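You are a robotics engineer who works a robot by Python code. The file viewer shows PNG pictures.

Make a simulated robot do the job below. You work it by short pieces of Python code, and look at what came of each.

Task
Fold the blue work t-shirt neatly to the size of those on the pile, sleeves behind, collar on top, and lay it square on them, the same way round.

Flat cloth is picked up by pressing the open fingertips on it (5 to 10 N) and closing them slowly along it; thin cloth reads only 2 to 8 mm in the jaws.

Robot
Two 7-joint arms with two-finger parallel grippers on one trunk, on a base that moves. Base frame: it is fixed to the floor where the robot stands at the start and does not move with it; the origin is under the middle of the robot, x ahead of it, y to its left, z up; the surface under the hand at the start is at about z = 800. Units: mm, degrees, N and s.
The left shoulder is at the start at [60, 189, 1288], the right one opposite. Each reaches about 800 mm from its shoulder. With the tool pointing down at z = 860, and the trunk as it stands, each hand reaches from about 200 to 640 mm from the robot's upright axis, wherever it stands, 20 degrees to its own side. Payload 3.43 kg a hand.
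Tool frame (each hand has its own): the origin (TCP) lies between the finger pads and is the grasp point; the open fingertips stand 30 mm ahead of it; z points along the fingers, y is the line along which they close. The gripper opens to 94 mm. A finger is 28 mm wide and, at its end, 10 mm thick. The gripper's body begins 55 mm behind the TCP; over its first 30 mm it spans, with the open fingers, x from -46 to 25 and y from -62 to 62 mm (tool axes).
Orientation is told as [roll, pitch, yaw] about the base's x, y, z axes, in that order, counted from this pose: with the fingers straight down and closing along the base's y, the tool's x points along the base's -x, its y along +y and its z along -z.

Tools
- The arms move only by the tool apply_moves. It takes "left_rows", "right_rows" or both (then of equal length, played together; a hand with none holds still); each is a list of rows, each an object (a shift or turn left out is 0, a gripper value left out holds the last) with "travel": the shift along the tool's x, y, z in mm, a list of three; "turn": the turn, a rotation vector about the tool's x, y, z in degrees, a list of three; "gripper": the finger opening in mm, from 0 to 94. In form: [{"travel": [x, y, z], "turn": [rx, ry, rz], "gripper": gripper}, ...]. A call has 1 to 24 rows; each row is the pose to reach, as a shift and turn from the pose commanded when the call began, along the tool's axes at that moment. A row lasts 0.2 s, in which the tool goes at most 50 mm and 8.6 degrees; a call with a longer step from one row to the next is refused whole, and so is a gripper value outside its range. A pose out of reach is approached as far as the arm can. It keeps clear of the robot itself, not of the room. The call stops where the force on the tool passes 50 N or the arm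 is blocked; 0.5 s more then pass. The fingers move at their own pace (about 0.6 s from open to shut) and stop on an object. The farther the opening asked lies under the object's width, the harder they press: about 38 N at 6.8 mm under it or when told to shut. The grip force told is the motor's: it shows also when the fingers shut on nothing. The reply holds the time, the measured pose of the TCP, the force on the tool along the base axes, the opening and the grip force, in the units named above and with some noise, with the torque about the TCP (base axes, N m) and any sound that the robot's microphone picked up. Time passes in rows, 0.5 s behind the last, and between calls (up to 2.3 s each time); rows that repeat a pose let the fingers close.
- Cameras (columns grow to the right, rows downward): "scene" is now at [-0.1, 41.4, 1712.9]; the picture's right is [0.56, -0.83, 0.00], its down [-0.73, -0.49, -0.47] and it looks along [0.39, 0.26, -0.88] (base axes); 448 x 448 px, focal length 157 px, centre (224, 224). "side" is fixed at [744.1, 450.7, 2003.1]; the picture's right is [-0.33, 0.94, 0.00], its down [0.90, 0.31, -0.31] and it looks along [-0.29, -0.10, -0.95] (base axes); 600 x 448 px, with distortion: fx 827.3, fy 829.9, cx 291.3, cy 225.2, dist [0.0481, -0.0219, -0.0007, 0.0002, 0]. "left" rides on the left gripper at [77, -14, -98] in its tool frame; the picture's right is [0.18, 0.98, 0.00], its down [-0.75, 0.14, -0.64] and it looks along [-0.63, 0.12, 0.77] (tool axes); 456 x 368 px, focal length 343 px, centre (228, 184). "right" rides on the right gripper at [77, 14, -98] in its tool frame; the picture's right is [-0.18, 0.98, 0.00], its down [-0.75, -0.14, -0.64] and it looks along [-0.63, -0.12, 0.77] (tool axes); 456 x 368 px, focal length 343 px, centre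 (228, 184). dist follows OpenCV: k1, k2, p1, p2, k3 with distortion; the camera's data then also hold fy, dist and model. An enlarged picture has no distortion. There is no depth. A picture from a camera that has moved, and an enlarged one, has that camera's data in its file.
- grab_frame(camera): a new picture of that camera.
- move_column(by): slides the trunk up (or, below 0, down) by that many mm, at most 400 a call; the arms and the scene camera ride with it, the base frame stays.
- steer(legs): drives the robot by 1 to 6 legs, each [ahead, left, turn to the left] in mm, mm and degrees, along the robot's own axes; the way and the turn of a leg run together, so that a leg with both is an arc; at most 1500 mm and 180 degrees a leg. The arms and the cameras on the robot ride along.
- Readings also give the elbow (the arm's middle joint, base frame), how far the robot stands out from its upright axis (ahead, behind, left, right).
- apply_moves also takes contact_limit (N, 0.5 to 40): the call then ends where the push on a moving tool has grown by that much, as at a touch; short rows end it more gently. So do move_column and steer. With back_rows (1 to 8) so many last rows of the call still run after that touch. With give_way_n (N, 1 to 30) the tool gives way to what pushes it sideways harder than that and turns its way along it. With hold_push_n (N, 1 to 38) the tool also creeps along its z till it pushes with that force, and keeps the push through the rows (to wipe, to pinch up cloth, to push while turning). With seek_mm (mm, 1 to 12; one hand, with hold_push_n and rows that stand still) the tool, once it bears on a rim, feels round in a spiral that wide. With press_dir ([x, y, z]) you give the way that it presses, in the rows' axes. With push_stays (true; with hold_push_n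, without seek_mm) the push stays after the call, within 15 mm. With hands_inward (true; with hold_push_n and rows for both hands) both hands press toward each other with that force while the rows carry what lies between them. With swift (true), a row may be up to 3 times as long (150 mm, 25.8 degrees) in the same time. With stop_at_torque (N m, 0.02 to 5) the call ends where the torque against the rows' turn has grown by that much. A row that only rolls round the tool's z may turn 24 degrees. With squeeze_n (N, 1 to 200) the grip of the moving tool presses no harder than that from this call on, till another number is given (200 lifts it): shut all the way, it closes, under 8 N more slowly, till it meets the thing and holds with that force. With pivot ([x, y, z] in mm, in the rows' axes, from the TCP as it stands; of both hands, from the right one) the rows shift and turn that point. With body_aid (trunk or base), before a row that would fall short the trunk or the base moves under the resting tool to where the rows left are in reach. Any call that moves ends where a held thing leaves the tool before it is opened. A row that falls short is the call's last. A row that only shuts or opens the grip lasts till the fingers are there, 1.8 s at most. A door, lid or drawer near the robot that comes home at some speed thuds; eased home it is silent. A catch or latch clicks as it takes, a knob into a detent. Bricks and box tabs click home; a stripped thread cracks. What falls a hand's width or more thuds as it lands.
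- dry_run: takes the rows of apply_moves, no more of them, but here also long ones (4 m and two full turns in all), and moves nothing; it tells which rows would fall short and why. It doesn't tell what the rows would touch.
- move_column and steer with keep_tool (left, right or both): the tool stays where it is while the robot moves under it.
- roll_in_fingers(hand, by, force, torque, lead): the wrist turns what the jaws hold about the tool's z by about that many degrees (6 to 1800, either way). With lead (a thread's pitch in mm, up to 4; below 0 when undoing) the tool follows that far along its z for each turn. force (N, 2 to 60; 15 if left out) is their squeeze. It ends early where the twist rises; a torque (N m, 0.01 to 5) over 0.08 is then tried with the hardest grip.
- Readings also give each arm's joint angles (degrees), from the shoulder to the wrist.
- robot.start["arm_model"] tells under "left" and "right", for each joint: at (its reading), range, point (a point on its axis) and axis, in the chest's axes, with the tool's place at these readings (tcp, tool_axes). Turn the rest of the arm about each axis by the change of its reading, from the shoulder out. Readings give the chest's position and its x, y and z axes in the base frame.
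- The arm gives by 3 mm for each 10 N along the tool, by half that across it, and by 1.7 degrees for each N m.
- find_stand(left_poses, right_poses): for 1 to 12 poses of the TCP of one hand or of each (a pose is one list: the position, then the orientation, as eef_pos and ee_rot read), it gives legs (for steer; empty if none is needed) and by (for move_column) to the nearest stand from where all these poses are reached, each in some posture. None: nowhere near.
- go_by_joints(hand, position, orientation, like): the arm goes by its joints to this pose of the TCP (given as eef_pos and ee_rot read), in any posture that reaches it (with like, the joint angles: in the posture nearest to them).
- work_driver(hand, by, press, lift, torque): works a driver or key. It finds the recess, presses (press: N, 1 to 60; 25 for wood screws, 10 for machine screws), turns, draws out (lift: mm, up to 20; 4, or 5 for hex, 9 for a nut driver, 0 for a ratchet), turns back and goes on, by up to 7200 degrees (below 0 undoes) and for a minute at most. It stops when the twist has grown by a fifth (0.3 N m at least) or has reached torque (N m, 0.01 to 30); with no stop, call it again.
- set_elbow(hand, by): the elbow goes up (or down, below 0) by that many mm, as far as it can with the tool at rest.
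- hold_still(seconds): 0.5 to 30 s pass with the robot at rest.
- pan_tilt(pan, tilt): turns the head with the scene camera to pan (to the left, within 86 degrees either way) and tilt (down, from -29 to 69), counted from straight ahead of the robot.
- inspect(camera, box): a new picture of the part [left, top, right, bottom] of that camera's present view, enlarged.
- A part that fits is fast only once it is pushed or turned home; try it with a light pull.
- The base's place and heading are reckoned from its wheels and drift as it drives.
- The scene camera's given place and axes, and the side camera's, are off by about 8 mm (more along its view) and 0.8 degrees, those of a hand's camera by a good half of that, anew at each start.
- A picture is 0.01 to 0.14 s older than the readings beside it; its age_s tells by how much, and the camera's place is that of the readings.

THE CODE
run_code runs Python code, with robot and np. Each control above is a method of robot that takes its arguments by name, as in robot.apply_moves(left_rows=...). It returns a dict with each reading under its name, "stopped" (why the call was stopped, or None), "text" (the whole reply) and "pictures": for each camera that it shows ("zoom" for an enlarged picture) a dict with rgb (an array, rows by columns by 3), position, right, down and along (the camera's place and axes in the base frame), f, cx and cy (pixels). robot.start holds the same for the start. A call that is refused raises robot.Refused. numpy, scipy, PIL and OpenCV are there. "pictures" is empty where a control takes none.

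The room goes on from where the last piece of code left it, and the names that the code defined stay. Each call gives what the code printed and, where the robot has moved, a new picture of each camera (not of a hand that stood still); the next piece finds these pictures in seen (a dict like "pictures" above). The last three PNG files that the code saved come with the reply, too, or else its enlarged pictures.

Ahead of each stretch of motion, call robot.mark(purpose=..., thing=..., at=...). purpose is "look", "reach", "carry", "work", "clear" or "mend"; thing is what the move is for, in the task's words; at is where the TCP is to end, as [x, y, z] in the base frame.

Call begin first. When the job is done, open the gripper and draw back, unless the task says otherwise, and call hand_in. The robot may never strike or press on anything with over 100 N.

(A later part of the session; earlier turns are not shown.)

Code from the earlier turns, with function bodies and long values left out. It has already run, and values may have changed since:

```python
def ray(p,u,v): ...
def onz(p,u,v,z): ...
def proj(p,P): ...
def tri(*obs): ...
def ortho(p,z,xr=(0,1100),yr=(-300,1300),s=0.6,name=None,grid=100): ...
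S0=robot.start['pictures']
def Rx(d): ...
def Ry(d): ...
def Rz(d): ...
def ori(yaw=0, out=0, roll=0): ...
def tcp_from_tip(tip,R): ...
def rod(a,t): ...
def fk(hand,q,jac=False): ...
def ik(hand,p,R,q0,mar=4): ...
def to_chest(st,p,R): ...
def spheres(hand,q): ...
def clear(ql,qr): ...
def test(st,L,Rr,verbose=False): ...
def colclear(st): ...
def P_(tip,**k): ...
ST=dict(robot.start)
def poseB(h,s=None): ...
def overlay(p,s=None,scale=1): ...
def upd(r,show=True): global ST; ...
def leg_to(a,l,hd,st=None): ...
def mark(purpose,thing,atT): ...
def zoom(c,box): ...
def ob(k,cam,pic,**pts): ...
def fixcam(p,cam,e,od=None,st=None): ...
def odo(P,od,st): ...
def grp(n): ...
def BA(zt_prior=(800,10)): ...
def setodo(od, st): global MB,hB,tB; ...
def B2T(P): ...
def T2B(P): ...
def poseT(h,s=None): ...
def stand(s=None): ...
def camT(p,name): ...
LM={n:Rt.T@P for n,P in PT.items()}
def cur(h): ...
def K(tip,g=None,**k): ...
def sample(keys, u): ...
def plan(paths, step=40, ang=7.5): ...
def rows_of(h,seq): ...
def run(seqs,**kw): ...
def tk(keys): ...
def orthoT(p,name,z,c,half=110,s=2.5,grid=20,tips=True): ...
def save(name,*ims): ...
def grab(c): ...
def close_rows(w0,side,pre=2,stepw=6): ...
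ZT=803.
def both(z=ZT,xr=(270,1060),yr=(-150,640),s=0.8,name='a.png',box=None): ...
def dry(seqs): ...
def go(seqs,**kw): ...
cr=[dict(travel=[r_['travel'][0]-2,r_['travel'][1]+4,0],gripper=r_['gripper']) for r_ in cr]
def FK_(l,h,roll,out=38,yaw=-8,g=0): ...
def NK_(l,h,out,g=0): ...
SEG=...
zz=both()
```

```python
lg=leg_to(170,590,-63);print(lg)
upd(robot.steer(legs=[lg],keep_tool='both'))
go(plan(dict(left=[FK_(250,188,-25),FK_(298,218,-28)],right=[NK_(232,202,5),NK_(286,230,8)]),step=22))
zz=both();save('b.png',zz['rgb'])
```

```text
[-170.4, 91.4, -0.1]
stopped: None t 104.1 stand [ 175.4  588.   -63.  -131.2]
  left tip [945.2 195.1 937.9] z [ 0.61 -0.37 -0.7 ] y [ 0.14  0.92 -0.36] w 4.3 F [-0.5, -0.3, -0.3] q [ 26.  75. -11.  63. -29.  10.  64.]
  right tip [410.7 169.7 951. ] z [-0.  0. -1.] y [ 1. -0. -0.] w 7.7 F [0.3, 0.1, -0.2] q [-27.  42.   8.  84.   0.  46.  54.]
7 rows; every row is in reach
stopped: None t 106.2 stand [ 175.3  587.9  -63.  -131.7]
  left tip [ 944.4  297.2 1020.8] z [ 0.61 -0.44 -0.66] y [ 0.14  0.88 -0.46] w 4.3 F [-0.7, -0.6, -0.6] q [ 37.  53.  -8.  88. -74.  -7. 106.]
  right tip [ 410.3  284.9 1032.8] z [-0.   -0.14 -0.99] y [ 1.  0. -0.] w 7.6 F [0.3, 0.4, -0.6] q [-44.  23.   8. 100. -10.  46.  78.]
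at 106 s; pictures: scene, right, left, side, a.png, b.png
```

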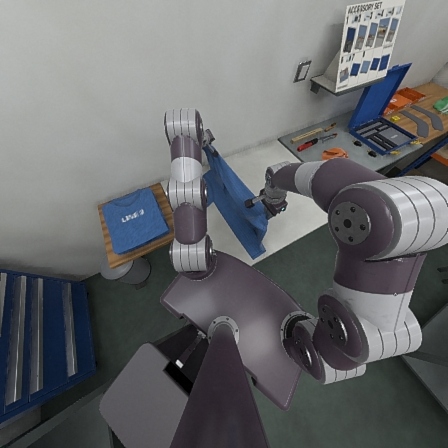

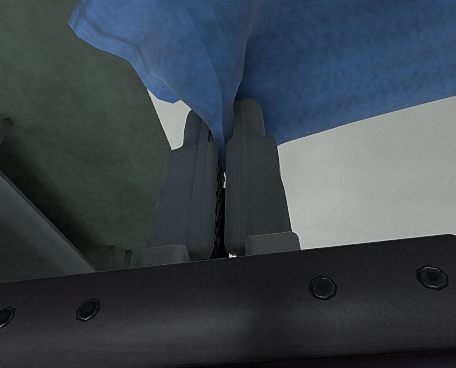

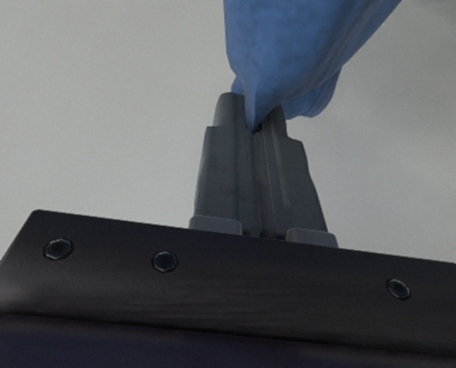

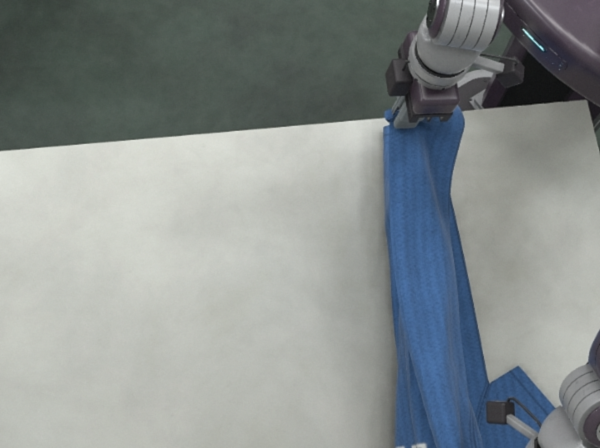

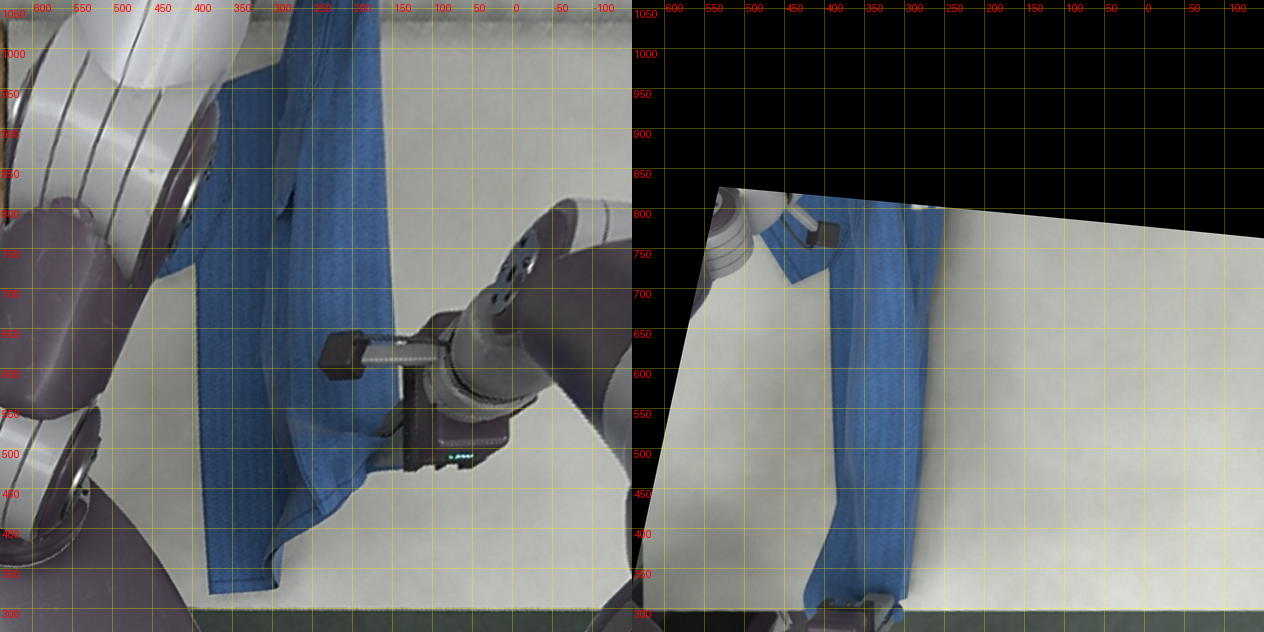

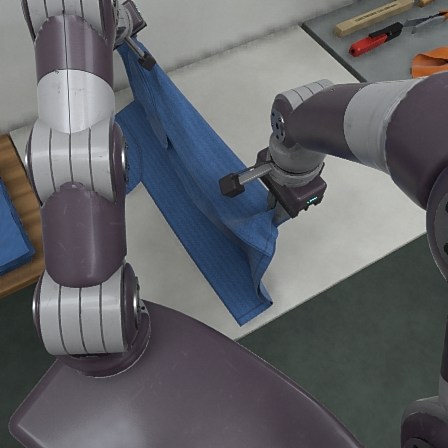

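```python
print(ST['time_s'],stand().round(1),cur('left')[0].round(1),cur('right')[0].round(1),ST['left_width'],ST['right_width'])
F3=[FK_(372,160,-33),FK_(412,110,-38),FK_(468,80,-42),FK_(500,52,-44),FK_(522,26,-45)]
N3=[NK_(364,172,8),NK_(410,115,70),NK_(470,88,64),NK_(500,58,54),NK_(522,28,42)]
for a,l in((175,795),(190,805),(175,815)):
    st=stand();st[0]=a;st[1]=l;print(a,l)
    N=[N3[0],NK_(380,152,30),NK_(395,133,52)]+N3[1:];F=[F3[0],FK_(385,143,-35),FK_(398,127,-37)]+F3[1:]
    test(st,tk(F),tk(N),True)
save('a.png',zoom('side',[340,70,540,220])['rgb'],zoom('scene',[205,165,300,260])['rgb'])
```

```text
106.2 [ 175.3  587.9  -63.  -131.7] [ 944.4  297.2 1020.8] [ 410.3  284.9 1032.8] 4.3 7.6
175 795
[25. 73. -6. 60. 34.  2.  8.] 0.5 [-29.  36.  13.  83. -10.  44.  62.] 0.4 [218. 229.]
[27. 59. 29. 36. 52.  4. -9.] 0.1 [-40.  29.  26.  90. -54.  35. 112.] 0.0 [152. 197.]
[ 28.  57.  45.  20.  57.   7. -14.] 0.1 [-52.  33.  35.  88. -83.  51. 150.] 0.5 [105. 117.]
[ 30.  57.  53.  10.  60.   8. -17.] 0.0 [-53.  24.  58.  79. -95.  51. 162.] 60.5 [109.  78.]
[ 36.  55.  66.   6. 102.  15. -60.] 0.1 [-62.  65. -12. 118. -85.  51. 168.] 46.6 [50. 49.]
[ 40.  57.  67.   8. 114.  21. -75.] 0.1 [-67.  69. -12. 114. -79.  51. 168.] 14.4 [31. 24.]
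[ 43.  62.  66.   6. 117.  24. -78.] 0.2 [-66.  70. -12. 113. -77.  43. 167.] 0.0 [33. 26.]
190 805
[ 23.  74. -12.  66.  35.   0.   9.] 1.0 [-26.  35.  14.  85. -10.  42.  60.] 0.2 [227. 233.]
[ 25.  70.  -1.  64. -20.  -5.  63.] 0.3 [-38.  27.  27.  92. -56.  33. 112.] 0.1 [162. 199.]
[ 26.  70.  -0.  66. -22. -11.  65.] 0.1 [-50.  28.  43.  86. -84.  50. 150.] 0.0 [111. 118.]
[ 28.  70.   1.  68. -22. -16.  65.] 0.0 [-51.   4.  91.  50. -89.  51. 146.] 58.5 [123.  83.]
[ 34.  69.   5.  75. -27. -29.  67.] 0.2 [-61.  46.  23. 101. -87.  51. 168.] 45.7 [65. 50.]
[ 38.  72.   7.  75. -30. -36.  68.] 0.0 [-65.  51.  21.  98. -81.  51. 168.] 13.7 [42. 26.]
[ 41.  75.   8.  74. -32. -40.  68.] 0.0 [-65.  52.  21.  98. -78.  43. 167.] 0.0 [45. 28.]
175 815
[ 24.  79. -13.  56.   1.   6.  42.] 0.4 [-27.  38.  12.  80.  -9.  45.  60.] 0.2 [219. 224.]
[25. 67. 15. 42. 33.  4. 11.] 0.5 [-38.  31.  25.  89. -53.  34. 109.] 0.0 [159. 211.]
[26. 61. 37. 23. 43.  6.  1.] 0.5 [-49.  31.  40.  84. -84.  50. 148.] 0.0 [114. 131.]
[28. 62. 47. 11. 47.  8. -3.] 0.1 [-50.  19.  71.  67. -97.  51. 157.] 55.5 [126.  89.]
[ 34.  58.  61.   6. 100.  13. -57.] 0.1 [-59.  56.   5. 109. -88.  51. 168.] 44.8 [64. 63.]
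[ 38.  60.  63.   8. 116.  19. -74.] 0.2 [-64.  65.  -3. 109. -82.  51. 168.] 12.8 [43. 41.]
[ 40.  64.  63.   6. 118.  22. -78.] 0.2 [-63.  65.  -3. 109. -79.  43. 166.] 0.0 [48. 43.]
at 108 s; pictures: a.png
```

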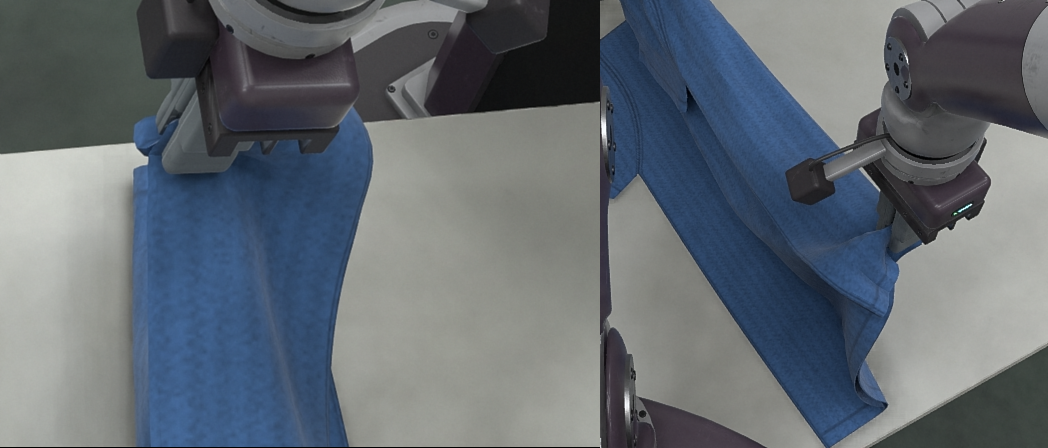

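```python
def NY(l,h,out,yaw,g=0,a=410): return K((a,l,ZT+h),g,yaw=yaw,out=out)
for a,l in((185,805),):
  for y0 in(-72,-62):
    st=stand();st[0]=a;st[1]=l;print(a,l,y0)
    N=[NY(364,172,8,-90),NY(380,152,32,-85),NY(395,135,55,y0-5),NY(410,118,72,y0),NY(470,90,68,y0),NY(500,60,57,y0-4),NY(522,28,42,-80)]
    F=[F3[0],FK_(385,143,-35),FK_(398,127,-37)]+F3[1:]
    test(st,tk(F),tk(N),True)
```

```text
185 805 -72
[ 24.  75. -12.  63.   9.   2.  34.] 0.5 [-27.  35.  13.  84. -10.  43.  61.] 0.2 [225. 231.]
[ 25.  75. -11.  67. -25.  -5.  68.] 0.5 [-39.  25.  31.  92. -62.  31. 115.] 0.1 [160. 194.]
[ 27.  75.  -9.  70. -24. -11.  68.] 0.1 [ -49.   19.   56.   86. -103.   48.  156.] 0.0 [128. 100.]
[ 28.  75.  -8.  71. -24. -15.  67.] 0.0 [ -50.    5.   91.   61. -110.   51.  156.] 38.0 [133.  61.]
[ 34.  74.  -4.  79. -28. -29.  68.] 0.3 [ -60.    7.   91.   61. -101.   51.  158.] 39.5 [87. 18.]
[ 38.  77.  -2.  79. -31. -36.  68.] 0.0 [-65.  19.  79.  65. -90.  51. 159.] 14.9 [53.  3.]
[ 41.  80.  -2.  78. -33. -40.  68.] 0.0 [-65.  24.  72.  65. -77.  43. 151.] 0.1 [52. 15.]
185 805 -62
[ 24.  75. -12.  63.   9.   2.  34.] 0.5 [-27.  35.  13.  84. -10.  43.  61.] 0.2 [225. 231.]
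[ 25.  75. -11.  67. -25.  -5.  68.] 0.5 [-39.  25.  31.  92. -62.  31. 115.] 0.1 [160. 194.]
[ 27.  75.  -9.  70. -24. -11.  68.] 0.1 [ -45.   10.   66.   86. -118.   45.  160.] 0.0 [152.  95.]
[ 28.  75.  -8.  71. -24. -15.  67.] 0.0 [ -47.    2.   91.   68. -126.   51.  163.] 32.1 [147.  58.]
[ 34.  74.  -4.  79. -28. -29.  68.] 0.3 [ -58.    5.   91.   68. -114.   51.  163.] 32.9 [99. 16.]
[ 38.  77.  -2.  79. -31. -36.  68.] 0.0 [ -65.   11.   91.   61. -101.   51.  161.] 4.6 [65. -7.]
[ 41.  80.  -2.  78. -33. -40.  68.] 0.0 [-65.  22.  77.  60. -75.  43. 148.] 0.0 [53. 14.]
at 108 s; pictures: none, as the robot has not moved
```

```python
for dz in(-130,-200,-260):
  for y0,o0 in((-80,60),(-65,62),(-65,70),(-50,70)):
    st=stand();st[0]=185;st[1]=810;st[3]=dz
    N=[NY(364,172,8,-90),NY(380,152,32,-85),NY(395,135,50,(y0-85)/2),NY(410,118,o0,y0),NY(470,90,o0-2,y0),NY(500,60,54,(y0-80)/2),NY(522,28,42,-82)]
    print(dz,y0,o0,np.round(test(st,tk(F),tk(N))))
```

```text
-130 -80 60 [17. 16.]
-130 -65 62 [6. 3.]
-130 -65 70 [34.  3.]
-130 -50 70 [32.  2.]
-200 -80 60 [17. 21.]
-200 -65 62 [ 2. 11.]
-200 -65 70 [25. 11.]
-200 -50 70 [15.  8.]
-260 -80 60 [25. 47.]
-260 -65 62 [25. 36.]
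-260 -65 70 [25. 36.]
-260 -50 70 [43. 34.]
at 108 s; pictures: none, as the robot has not moved
```

```python
mark('work','turn the t-shirt body over onto the left flap',tcp_from_tip(*F3[-1][:2]))
go(plan(dict(left=[FK_(374,162,-33)],right=[NY(362,168,8,-90)]),step=22))
lg=leg_to(182,805,-63);print(lg)
upd(robot.steer(legs=[lg],keep_tool='both'))
go(plan(dict(left=[FK_(387,146,-35),FK_(399,132,-37),FK_(410,120,-38)],right=[NY(378,152,32,-85),NY(393,137,50,-75),NY(406,124,61,-65)]),step=22))
zz=both(yr=(50,840));save('b.png',zz['rgb'],zoom('side',[360,70,600,250])['rgb'])
```

```text
5 rows; every row is in reach
stopped: None t 109.6 stand [ 175.3  587.9  -63.  -131.4]
  left tip [947.1 375.9 964.6] z [ 0.61 -0.5  -0.61] y [ 0.14  0.83 -0.54] w 4.3 F [-0.9, -0.3, -0.7] q [ 47.  52.   4.  91. -50. -24.  75.]
  right tip [410.1 363.7 971.3] z [-0.   -0.14 -0.99] y [ 1. -0.  0.] w 7.6 F [0.4, 0.1, -0.4] q [-55.  25.  14. 104. -14.  36.  93.]
[-190.4, 104.5, 0.0]
stopped: None t 114.2 stand [ 177.   769.6  -63.1 -131.2]
  left tip [947.3 376.5 965. ] z [ 0.61 -0.51 -0.61] y [ 0.14  0.83 -0.55] w 4.3 F [-0.4, -0.1, -0.9] q [ 28.  66.  -4.  69. -40.  -5.  81.]
  right tip [410.7 364.1 971. ] z [ 0.   -0.14 -0.99] y [ 1. -0.  0.] w 7.6 F [0.7, 0.3, -0.5] q [-31.  34.  11.  91. -11.  40.  66.]
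9 rows; every row is in reach
stopped: None t 116.5 stand [ 177.1  769.5  -63.1 -132.3]
  left tip [945.5 410.2 922.6] z [ 0.61 -0.55 -0.57] y [ 0.14  0.78 -0.61] w 4.1 F [-0.4, -0.1, -0.7] q [ 32.  67.   0.  74. -29. -18.  69.]
  right tip [409.4 406.6 927.4] z [ 0.37 -0.79 -0.49] y [0.91 0.42 0.  ] w 7.4 F [1.6, 0.5, -0.5] q [ -55.   14.   68.   87. -117.   55.  168.]
at 117 s; pictures: scene, right, left, side, a.png, b.png
```

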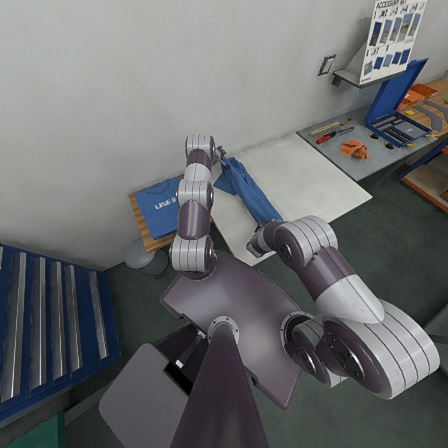

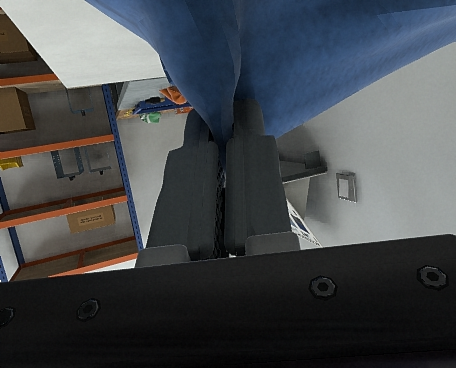

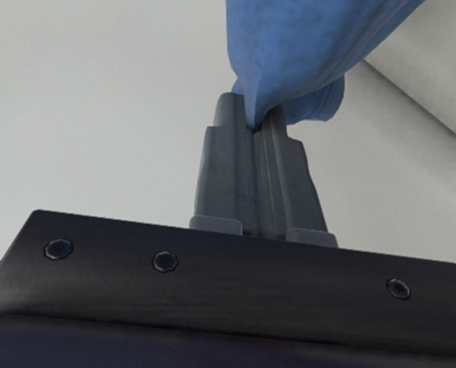

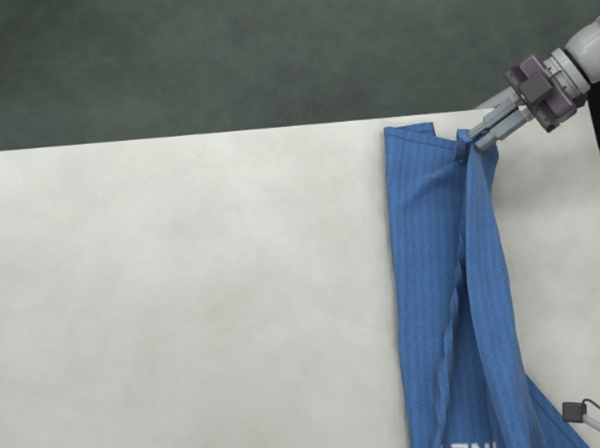

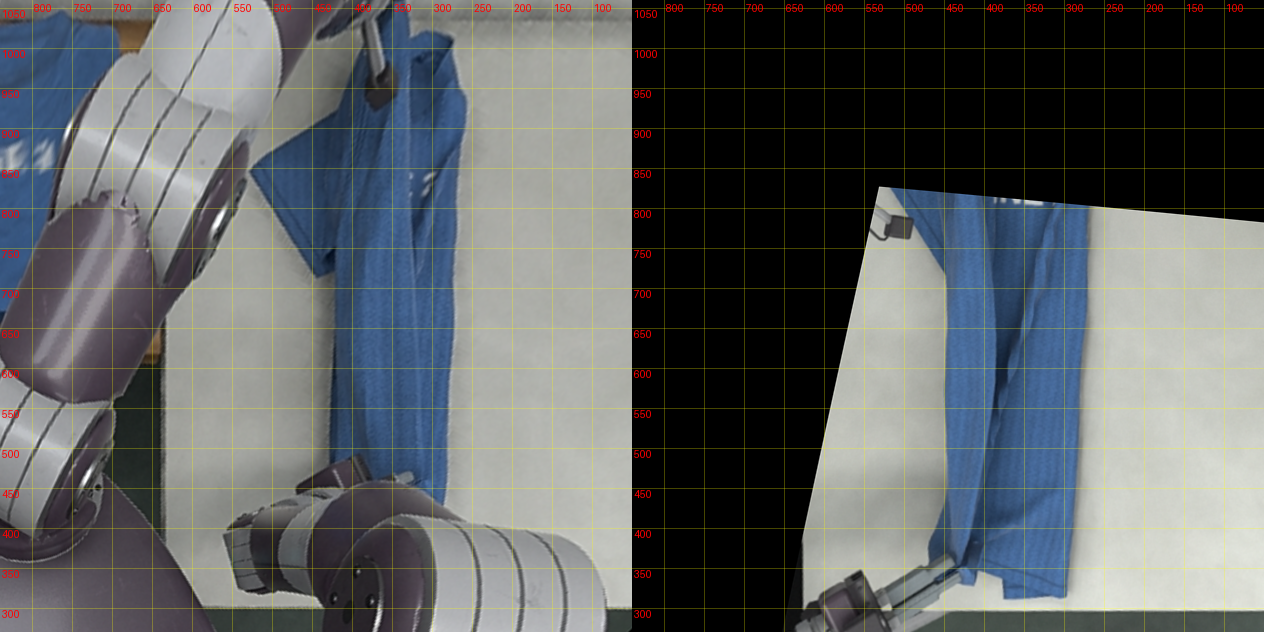

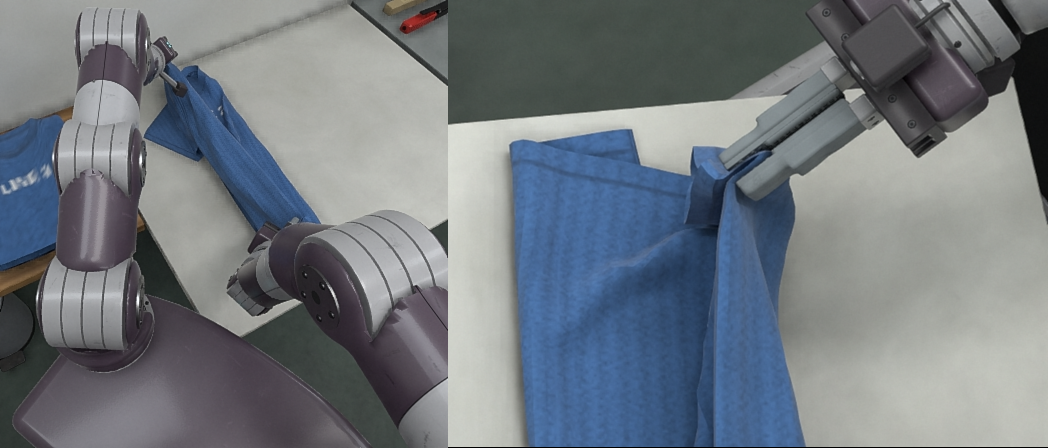

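```python
go(plan(dict(left=[K((950,428,ZT+158),0,yaw=-8,out=38,roll=-42)],right=[NY(406,134,59,-65,a=402)]),step=22))
lg=leg_to(180,820,-63);print(lg)
r=upd(robot.steer(legs=[lg]));print([t for t in r['text'].split('\n') if not t.startswith(('left_','right_','chest','head','trunk'))])
zz=both(yr=(50,840));save('b.png',zz['rgb'],zoom('side',[360,70,600,250])['rgb'])
```

```text
2 rows; every row is in reach
stopped: None t 118.1 stand [ 177.1  769.5  -63.1 -129.8]
  left tip [949.4 428.2 961. ] z [ 0.61 -0.59 -0.53] y [ 0.14  0.73 -0.66] w 4.1 F [-1.5, -0.6, -0.8] q [ 35.  62.  -0.  80. -36. -23.  77.]
  right tip [401.9 405.6 936.7] z [ 0.36 -0.78 -0.51] y [ 0.91  0.42 -0.01] w 7.4 F [1.8, 0.4, -0.9] q [ -54.    6.   74.   85. -114.   52.  164.]
[-43.7, 25.4, 0.1]
stopped: None t 119.5 stand [ 178.5  818.3  -63.3 -129.8]
  left tip [953.5 482.2 961.3] z [ 0.61 -0.59 -0.53] y [ 0.14  0.73 -0.67] w 4.1 F [-1.2, -0.3, -0.8] q [ 35.  62.  -0.  80. -36. -23.  77.]
  right tip [406.5 458.3 937.2] z [ 0.36 -0.78 -0.51] y [ 0.91  0.42 -0.01] w 7.4 F [2.0, 0.4, -0.7] q [ -55.    6.   74.   85. -114.   52.  164.]
['time_s: 119.5', 'robot x, y, heading: [-174.2, 825.8, -39.6]', 'stands out: [660.0, 250.0, 560.0, 280.0]']
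at 120 s; pictures: scene, right, left, side, a.png, b.png
```

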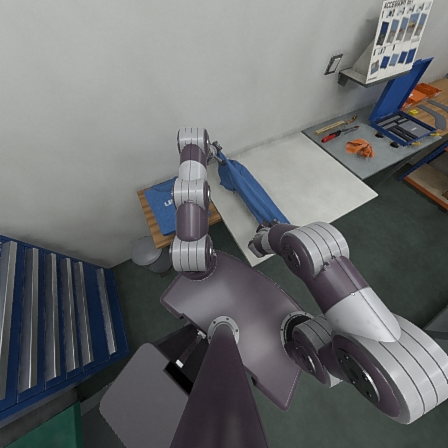

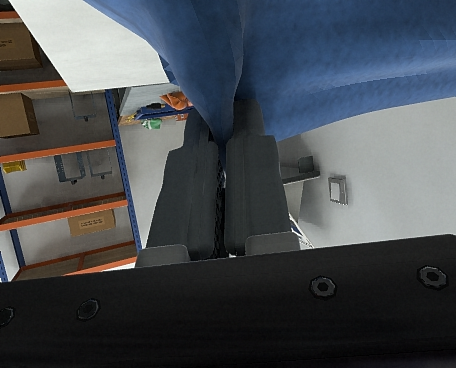

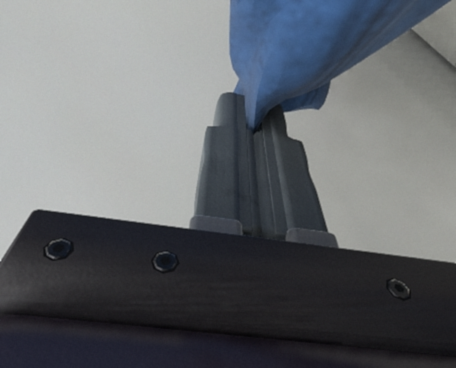

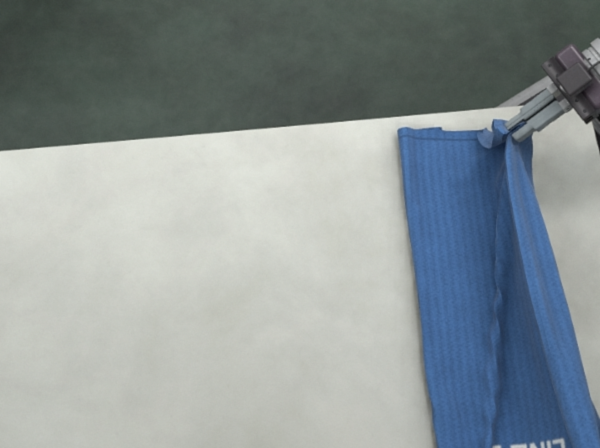

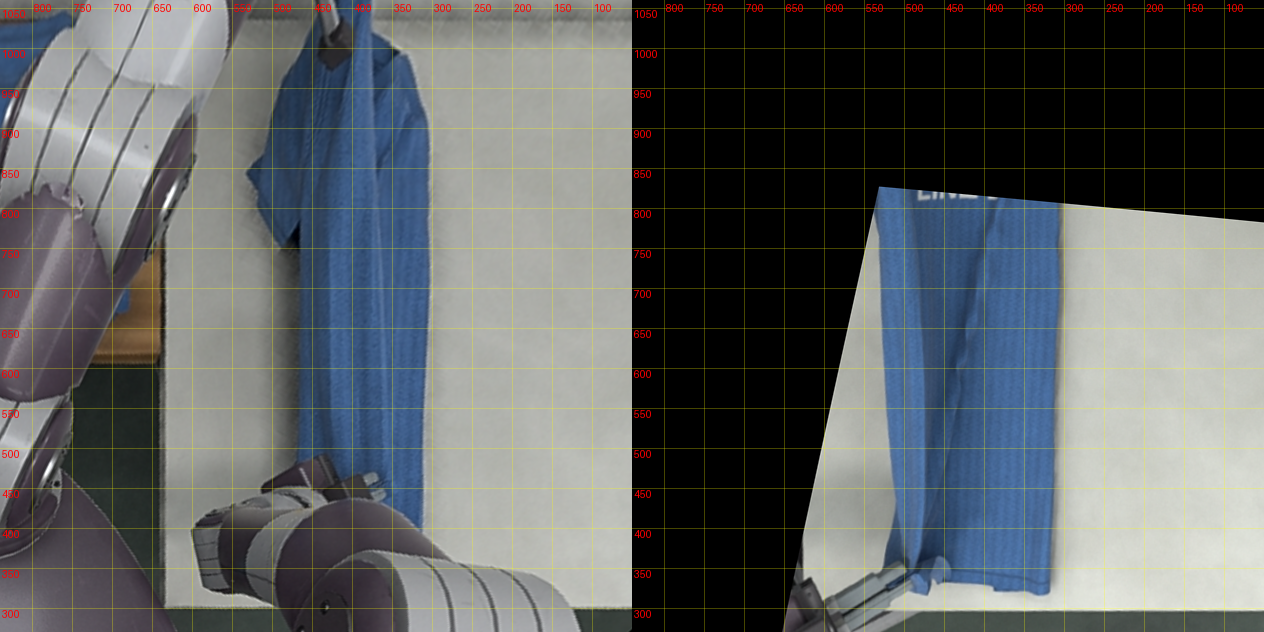

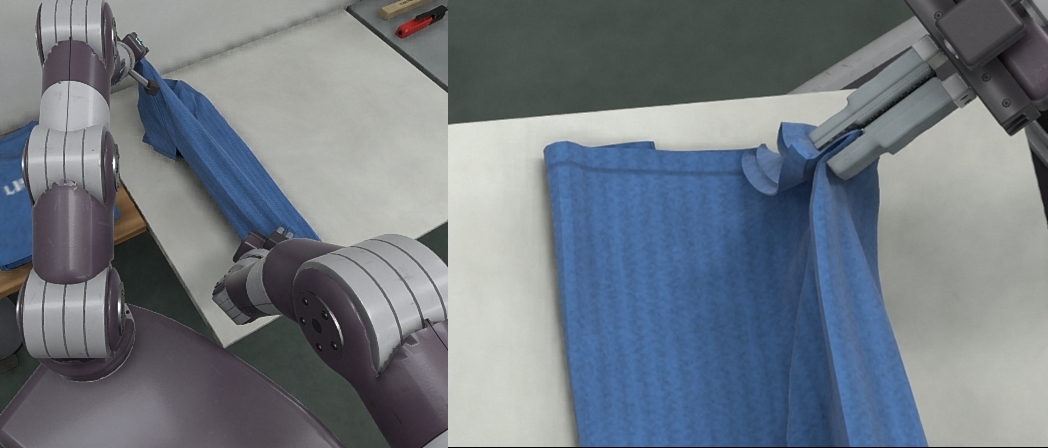

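```python
za_=zoom('scene',[200,135,275,210]);zb_=zoom('scene',[225,175,300,250]);zc_=zoom('side',[400,260,600,448])
save('a.png',za_['rgb'],zb_['rgb'],zc_['rgb'])
save('b.png',grab('right')['rgb'],grab('left')['rgb'])
```

```text
at 121 s; pictures: a.png, b.png
```

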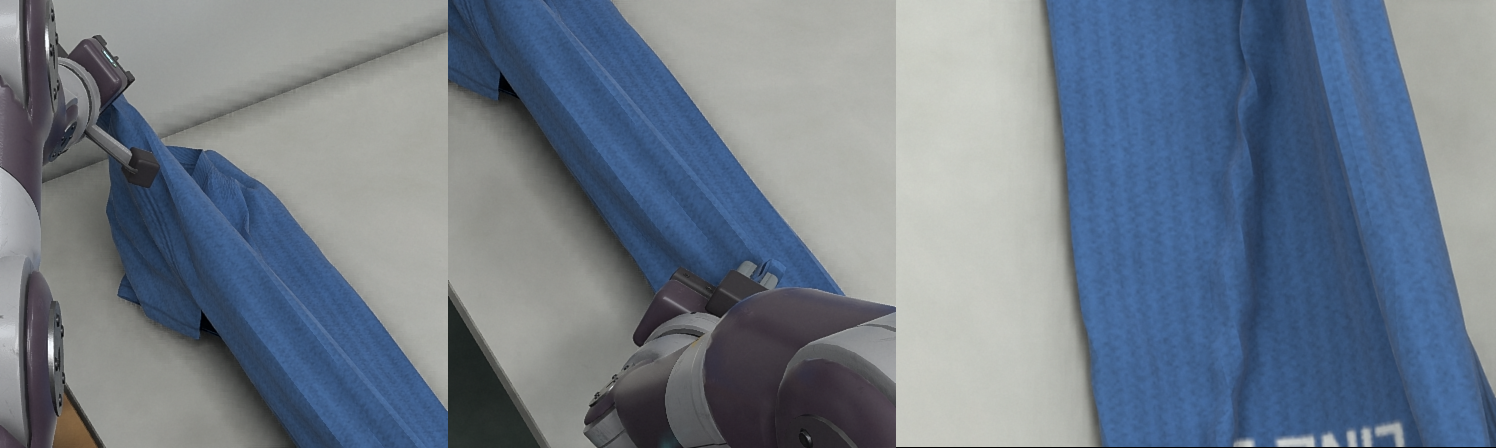

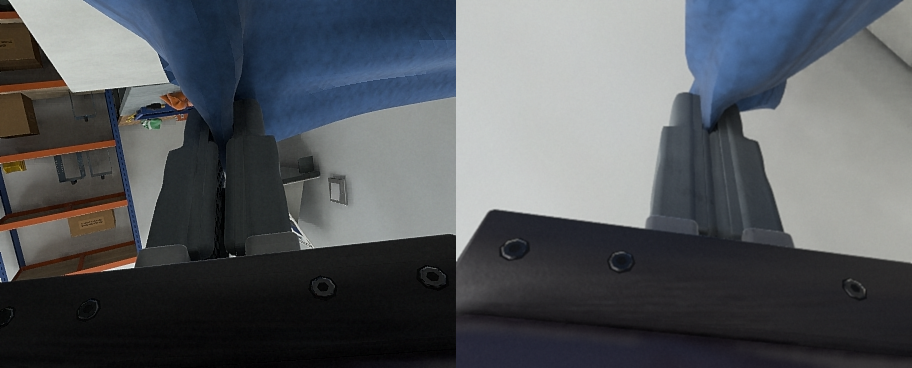

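```python
def corner_views(names,half=36):
    sc=grab('scene');out={};ims=[]
    for n in names:
        P=LM[n].copy();P[2]=802;uv=proj(camT(sc,'scene'),P);c=np.clip(uv,half,448-half)
        z=zoom('scene',[c[0]-half,c[1]-half,c[0]+half,c[1]+half]);out[n]=z
        ims.append(orthoT(z,'scene',802,P,half=50,s=3,grid=10,tips=False))
    save('a.png',*ims);return out
cv=corner_views(['tnearL','tnearR','tfarR'])
sd=grab('side');save('b.png',orthoT(sd,'side',802,LM['tnearL'],half=50,s=3,grid=10,tips=False),orthoT(S0['side'],'side',802,LM['tnearL'],half=50,s=3,grid=10,tips=False))
print({n:LM[n].round() for n in cv})
```

```text
{'tnearL': array([299., 625., 807.]), 'tnearR': array([ 299., -301.,  807.]), 'tfarR': array([1025., -304.,  807.])}
at 121 s; pictures: a.png, b.png
```

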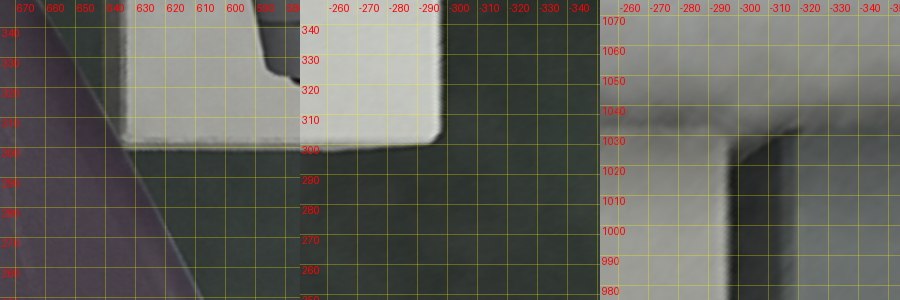

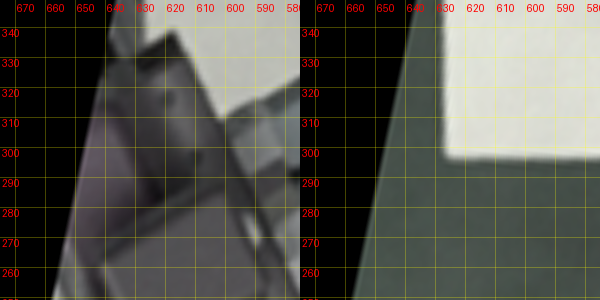

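```python
tB=tB-np.array([3.,7,0]);print(stand().round(1),cur('left')[0].round(),cur('right')[0].round())
def FY(l,h,roll,out=38,yaw=-8,g=0,a=949): return K((a,l,ZT+h),g,yaw=yaw,out=out,roll=roll)
FA=[FY(365,215,-42,yaw=-12),FY(308,262,-42,yaw=-14),FY(292,250,-42,yaw=-14),FY(378,186,-42)]
NA=[NY(355,200,48,-65,a=403),NY(312,245,42,-62,a=403),NY(286,212,42,-62,a=403),NY(365,156,55,-65,a=403)]
FB=[FY(378,186,-42),FY(425,150,-44),FY(485,105,-46),FY(530,65,-47),FY(558,30,-47)]
NB=[NY(365,156,55,-65,a=403),NY(410,118,60,-65,a=403),NY(460,82,58,-67,a=403),NY(500,52,50,-72,a=403),NY(520,28,42,-78,a=403)]
for l in(745,760):
    st=stand();st[0]=180;st[1]=l;print(l);test(st,tk(FA),tk(NA),True)
st=stand();st[0]=180;st[1]=812;print(812);test(st,tk(FB),tk(NB),True)
```

```text
[ 175.5  811.3  -63.3 -129.8] [950. 475. 961.] [403. 451. 937.]
745
[ 32.  40.  51.  31.  91.  13. -50.] 0.1 [-46. -11.  71.  85. -94.  33. 130.] 0.0 [157. 119.]
[ 27.  50.  22.  45.  80.   9. -37.] 0.2 [-35.  -4.  49.  93. -79.  22. 105.] 0.0 [194. 182.]
[ 26.  56.  17.  45.  78.   8. -34.] 0.2 [-31.  -1.  56.  85. -87.  20. 110.] 0.0 [210. 202.]
[ 32.  41.  53.  29.  94.  11. -50.] 0.2 [ -50.  -11.   89.   73. -104.   42.  145.] 0.0 [133.  69.]
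760
[ 30.  43.  47.  31.  89.  11. -46.] 0.1 [-43. -11.  74.  82. -93.  31. 127.] 0.3 [167. 130.]
[ 26.  56.  14.  48.  76.   8. -32.] 0.4 [-33.  -3.  50.  90. -77.  21. 101.] 0.0 [201. 195.]
[ 25.  63.   6.  48.  72.   7. -28.] 0.4 [-29.   0.  57.  83. -85.  18. 106.] 0.0 [218. 211.]
[ 31.  44.  49.  31.  94.  10. -49.] 0.3 [ -47.  -12.   91.   70. -106.   40.  143.] 0.0 [147.  82.]
812
[ 26.  56.  32.  33.  76.   6. -28.] 0.1 [ -38.   -6.   87.   68. -115.   35.  145.] 0.0 [188. 119.]
[ 31.  50.  59.  11.  83.  11. -36.] 0.0 [ -47.    1.   91.   67. -118.   48.  158.] 0.1 [146.  63.]
[ 37.  50.  70.   6. 107.  18. -63.] 0.3 [ -57.    9.   90.   63. -107.   51.  160.] 0.1 [100.  26.]
[ 42.  54.  71.   8. 116.  25. -75.] 0.2 [-63.  15.  84.  62. -92.  47. 155.] 0.1 [69. 12.]
[ 46.  60.  69.   6. 117.  28. -79.] 0.1 [-63.  21.  78.  61. -79.  42. 150.] 0.1 [62. 19.]
at 121 s; pictures: none, as the robot has not moved
```

```python
FA=[FY(420,195,-43,yaw=-10),FY(360,235,-45,yaw=-14),FY(308,260,-47,yaw=-16),FY(293,250,-47,yaw=-16)]
NA=[NY(405,170,55,-65,a=403),NY(355,212,48,-63,a=403),NY(312,243,44,-60,a=403),NY(287,213,44,-60,a=403)]
test(stand(),tk(FA),tk(NA),True)
mark('mend','lay the body again so the right sleeve trails under',tcp_from_tip(*FB[-1][:2]))
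go(plan(dict(left=FA,right=NA),step=25))
zz=both(yr=(50,840));save('b.png',zz['rgb'],zoom('side',[360,70,600,250])['rgb'])
```

```text
[ 31.  45.  49.  27.  90.  11. -46.] 0.2 [ -45.   -8.   83.   75. -108.   39.  144.] 0.0 [156.  97.]
[ 27.  55.  29.  33.  85.  10. -40.] 0.1 [ -34.   -5.   66.   81. -100.   25.  125.] 0.0 [200. 178.]
[ 23.  74.  -4.  42.  71.   9. -24.] 0.4 [-26.   5.  46.  88. -88.  16. 105.] 0.1 [232. 225.]
[ 22.  83. -13.  37.  48.  10.  -0.] 0.4 [-23.   8.  52.  79. -94.  14. 109.] 0.0 [247. 215.]
11 rows; every row is in reach
stopped: None t 124.7 stand [ 175.5  811.3  -63.3 -130.5]
  left tip [ 947.7  292.6 1052.1] z [ 0.59 -0.7  -0.41] y [ 0.28  0.65 -0.71] w 4.1 F [-1.2, -0.3, -1.0] q [  21.   81.  -13.   42. -120.   -8.  167.]
  right tip [ 402.6  285.  1015.2] z [ 0.35 -0.61 -0.72] y [ 0.87  0.5  -0.  ] w 7.4 F [1.6, 0.7, -0.8] q [ -22.   10.   47.   84. -104.   14.  119.]
at 125 s; pictures: scene, right, left, side, a.png, b.png
```

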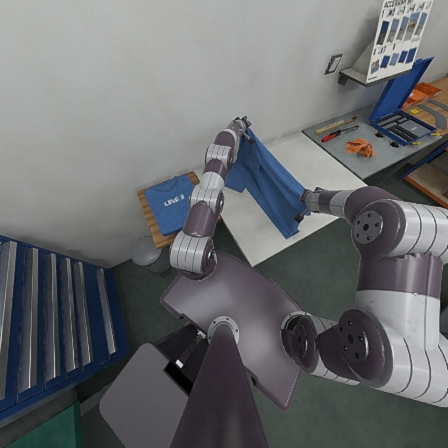

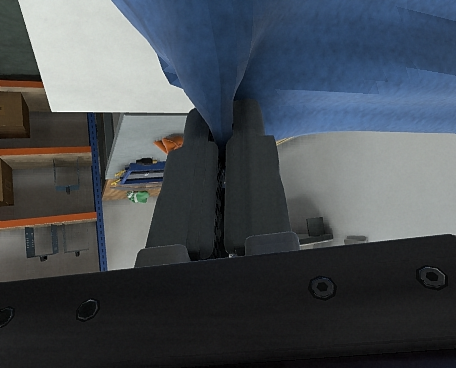

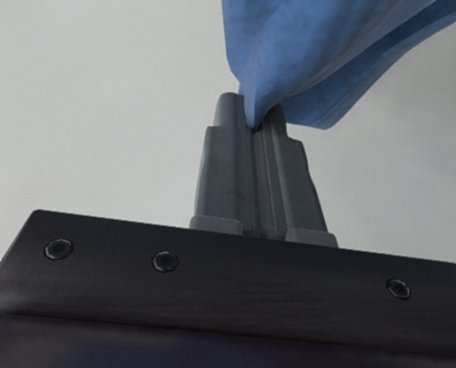

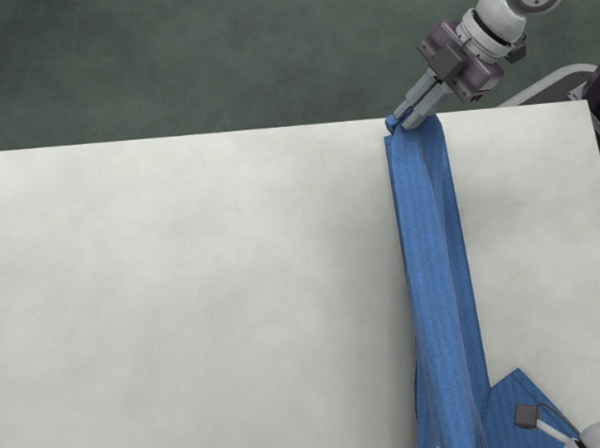

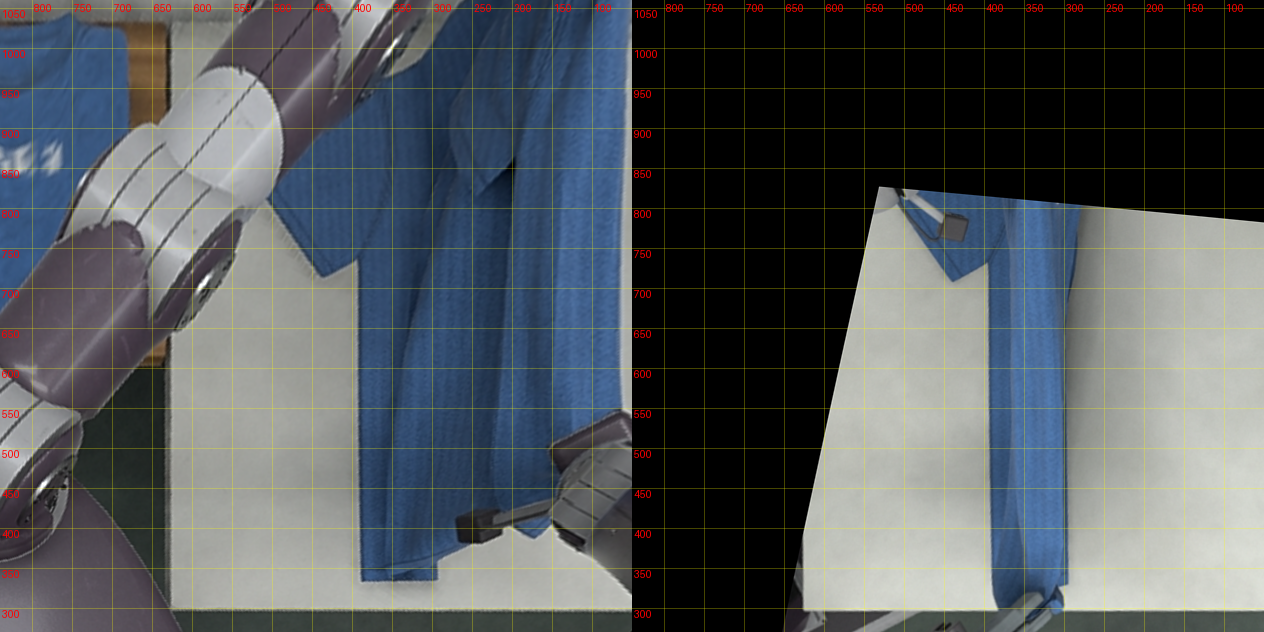

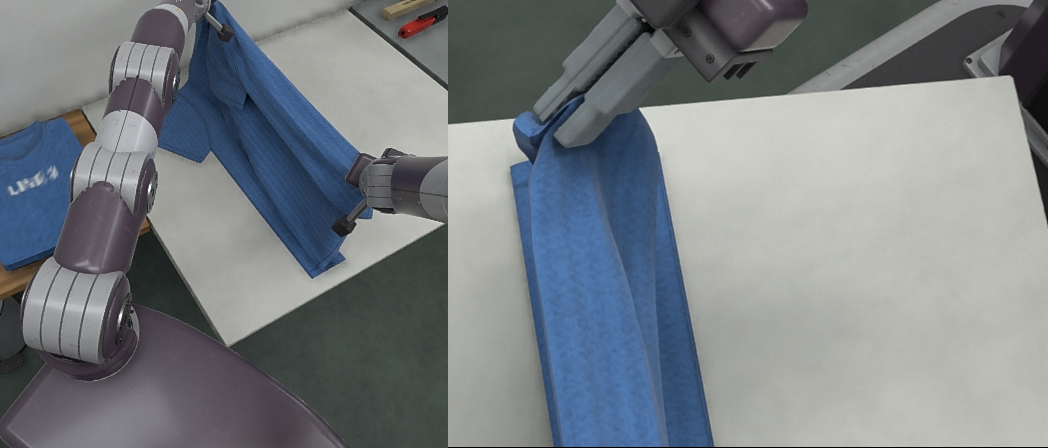

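```python
FB=[FY(335,220,-45,yaw=-13),FY(378,186,-43),FY(420,153,-44)];NB=[NY(325,186,50,-62,a=403),NY(365,156,55,-65,a=403),NY(403,124,60,-65,a=403)]
sq=plan(dict(left=FB,right=NB),step=20)
sq['left']+=[FY(458,126,-45),FY(497,98,-46),FY(533,70,-47)]
sq['right']+=[NY(437,100,59,-66,a=403),NY(471,77,56,-68,a=403),NY(502,56,51,-72,a=403)]
go(sq)
zz=both(yr=(50,840));save('b.png',zoom('scene',[190,135,290,235])['rgb'],zoom('side',[360,70,600,250])['rgb'])
```

```text
12 rows; right hand would fall short: row 12 (row 12: the arm would meet the robot's body; short by 13.0 mm and 2.0 degrees; another posture of the arm reaches the last pose; with body_aid the robot looks for a place from which the rows are in reach)
NOT RUN
at 126 s; pictures: scene, side, a.png, b.png
```

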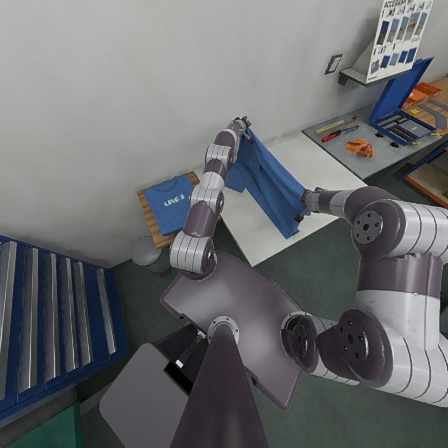

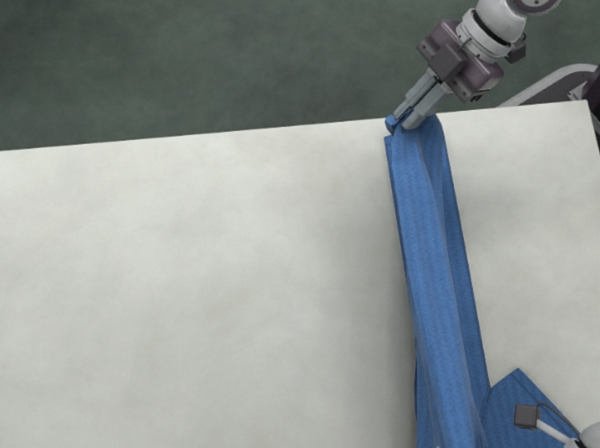

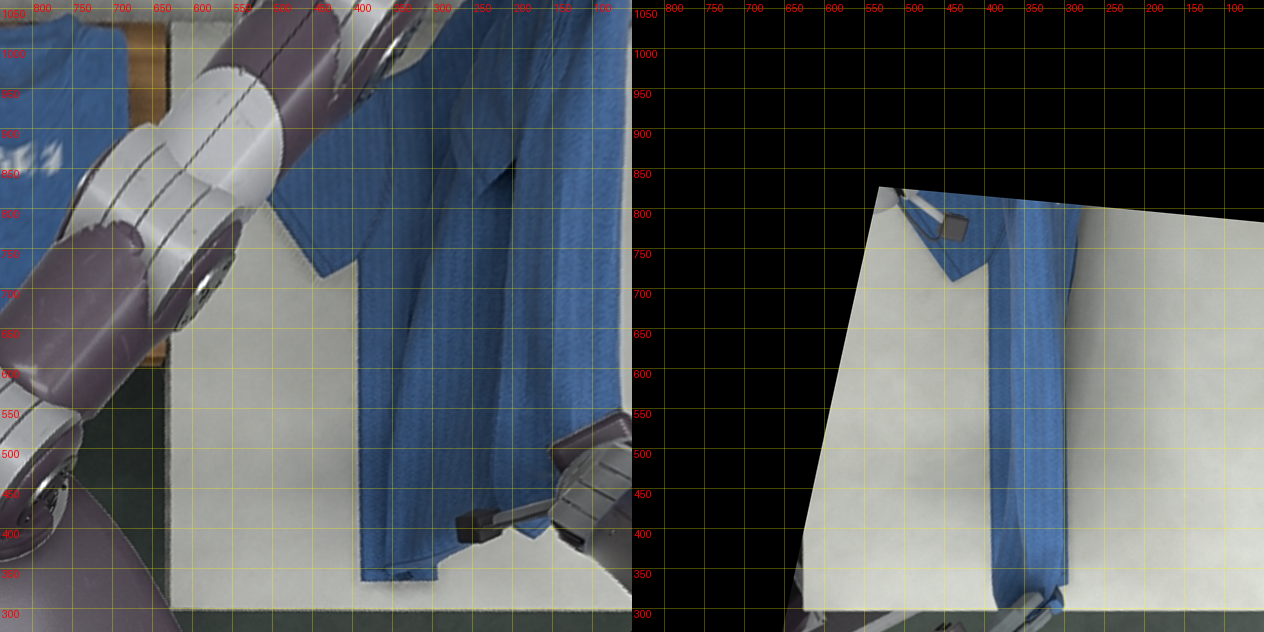

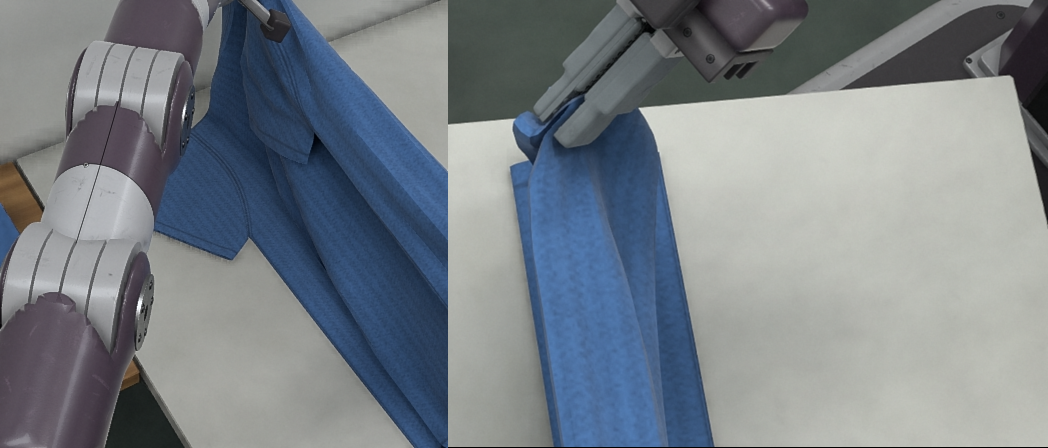

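```python
def mk(v):
    sq=plan(dict(left=FB,right=NB),step=20)
    sq['left']+=[FY(458,126,-45),FY(497,98,-46),FY(533,70,-47),FY(548,48,-47),FY(558,30,-47)]
    sq['right']+=[NY(437,100,*v[0],a=403),NY(471,77,*v[1],a=403),NY(502,56,*v[2],a=403),NY(513,41,*v[3],a=403),NY(520,28,*v[4],a=403)]
    return sq
NB=[NY(325,186,50,-62,a=403),NY(365,156,55,-66,a=403),NY(403,124,57,-70,a=403)]
for v in([(55,-75),(50,-80),(44,-85),(40,-88),(37,-90)],[(53,-75),(46,-80),(39,-85),(34,-88),(30,-90)]):
    sq=mk(v)
    if dry(sq):
        print(v);END=dict(left=sq['left'][-2:],right=sq['right'][-2:]);run({h:s[:-2] for h,s in sq.items()});break
zz=both(yr=(50,840));save('b.png',zoom('scene',[190,135,290,235])['rgb'],zoom('side',[360,70,600,250])['rgb'])
```

```text
14 rows; every row is in reach
[(55, -75), (50, -80), (44, -85), (40, -88), (37, -90)]
stopped: None t 129.1 stand [ 175.5  811.3  -63.3 -130.6]
  left tip [947.8 533.1 875.1] z [ 0.61 -0.63 -0.48] y [ 0.13  0.68 -0.72] w 4.1 F [-0.6, -0.4, -0.9] q [ 42.  50.  70.  15. -61. -25. 101.]
  right tip [402.2 503.8 860.1] z [ 0.07 -0.69 -0.72] y [1.  0.1 0. ] w 7.4 F [1.3, -0.1, -0.6] q [-61.  22.  68.  69. -76.  45. 150.]
at 130 s; pictures: scene, right, left, side, a.png, b.png
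```

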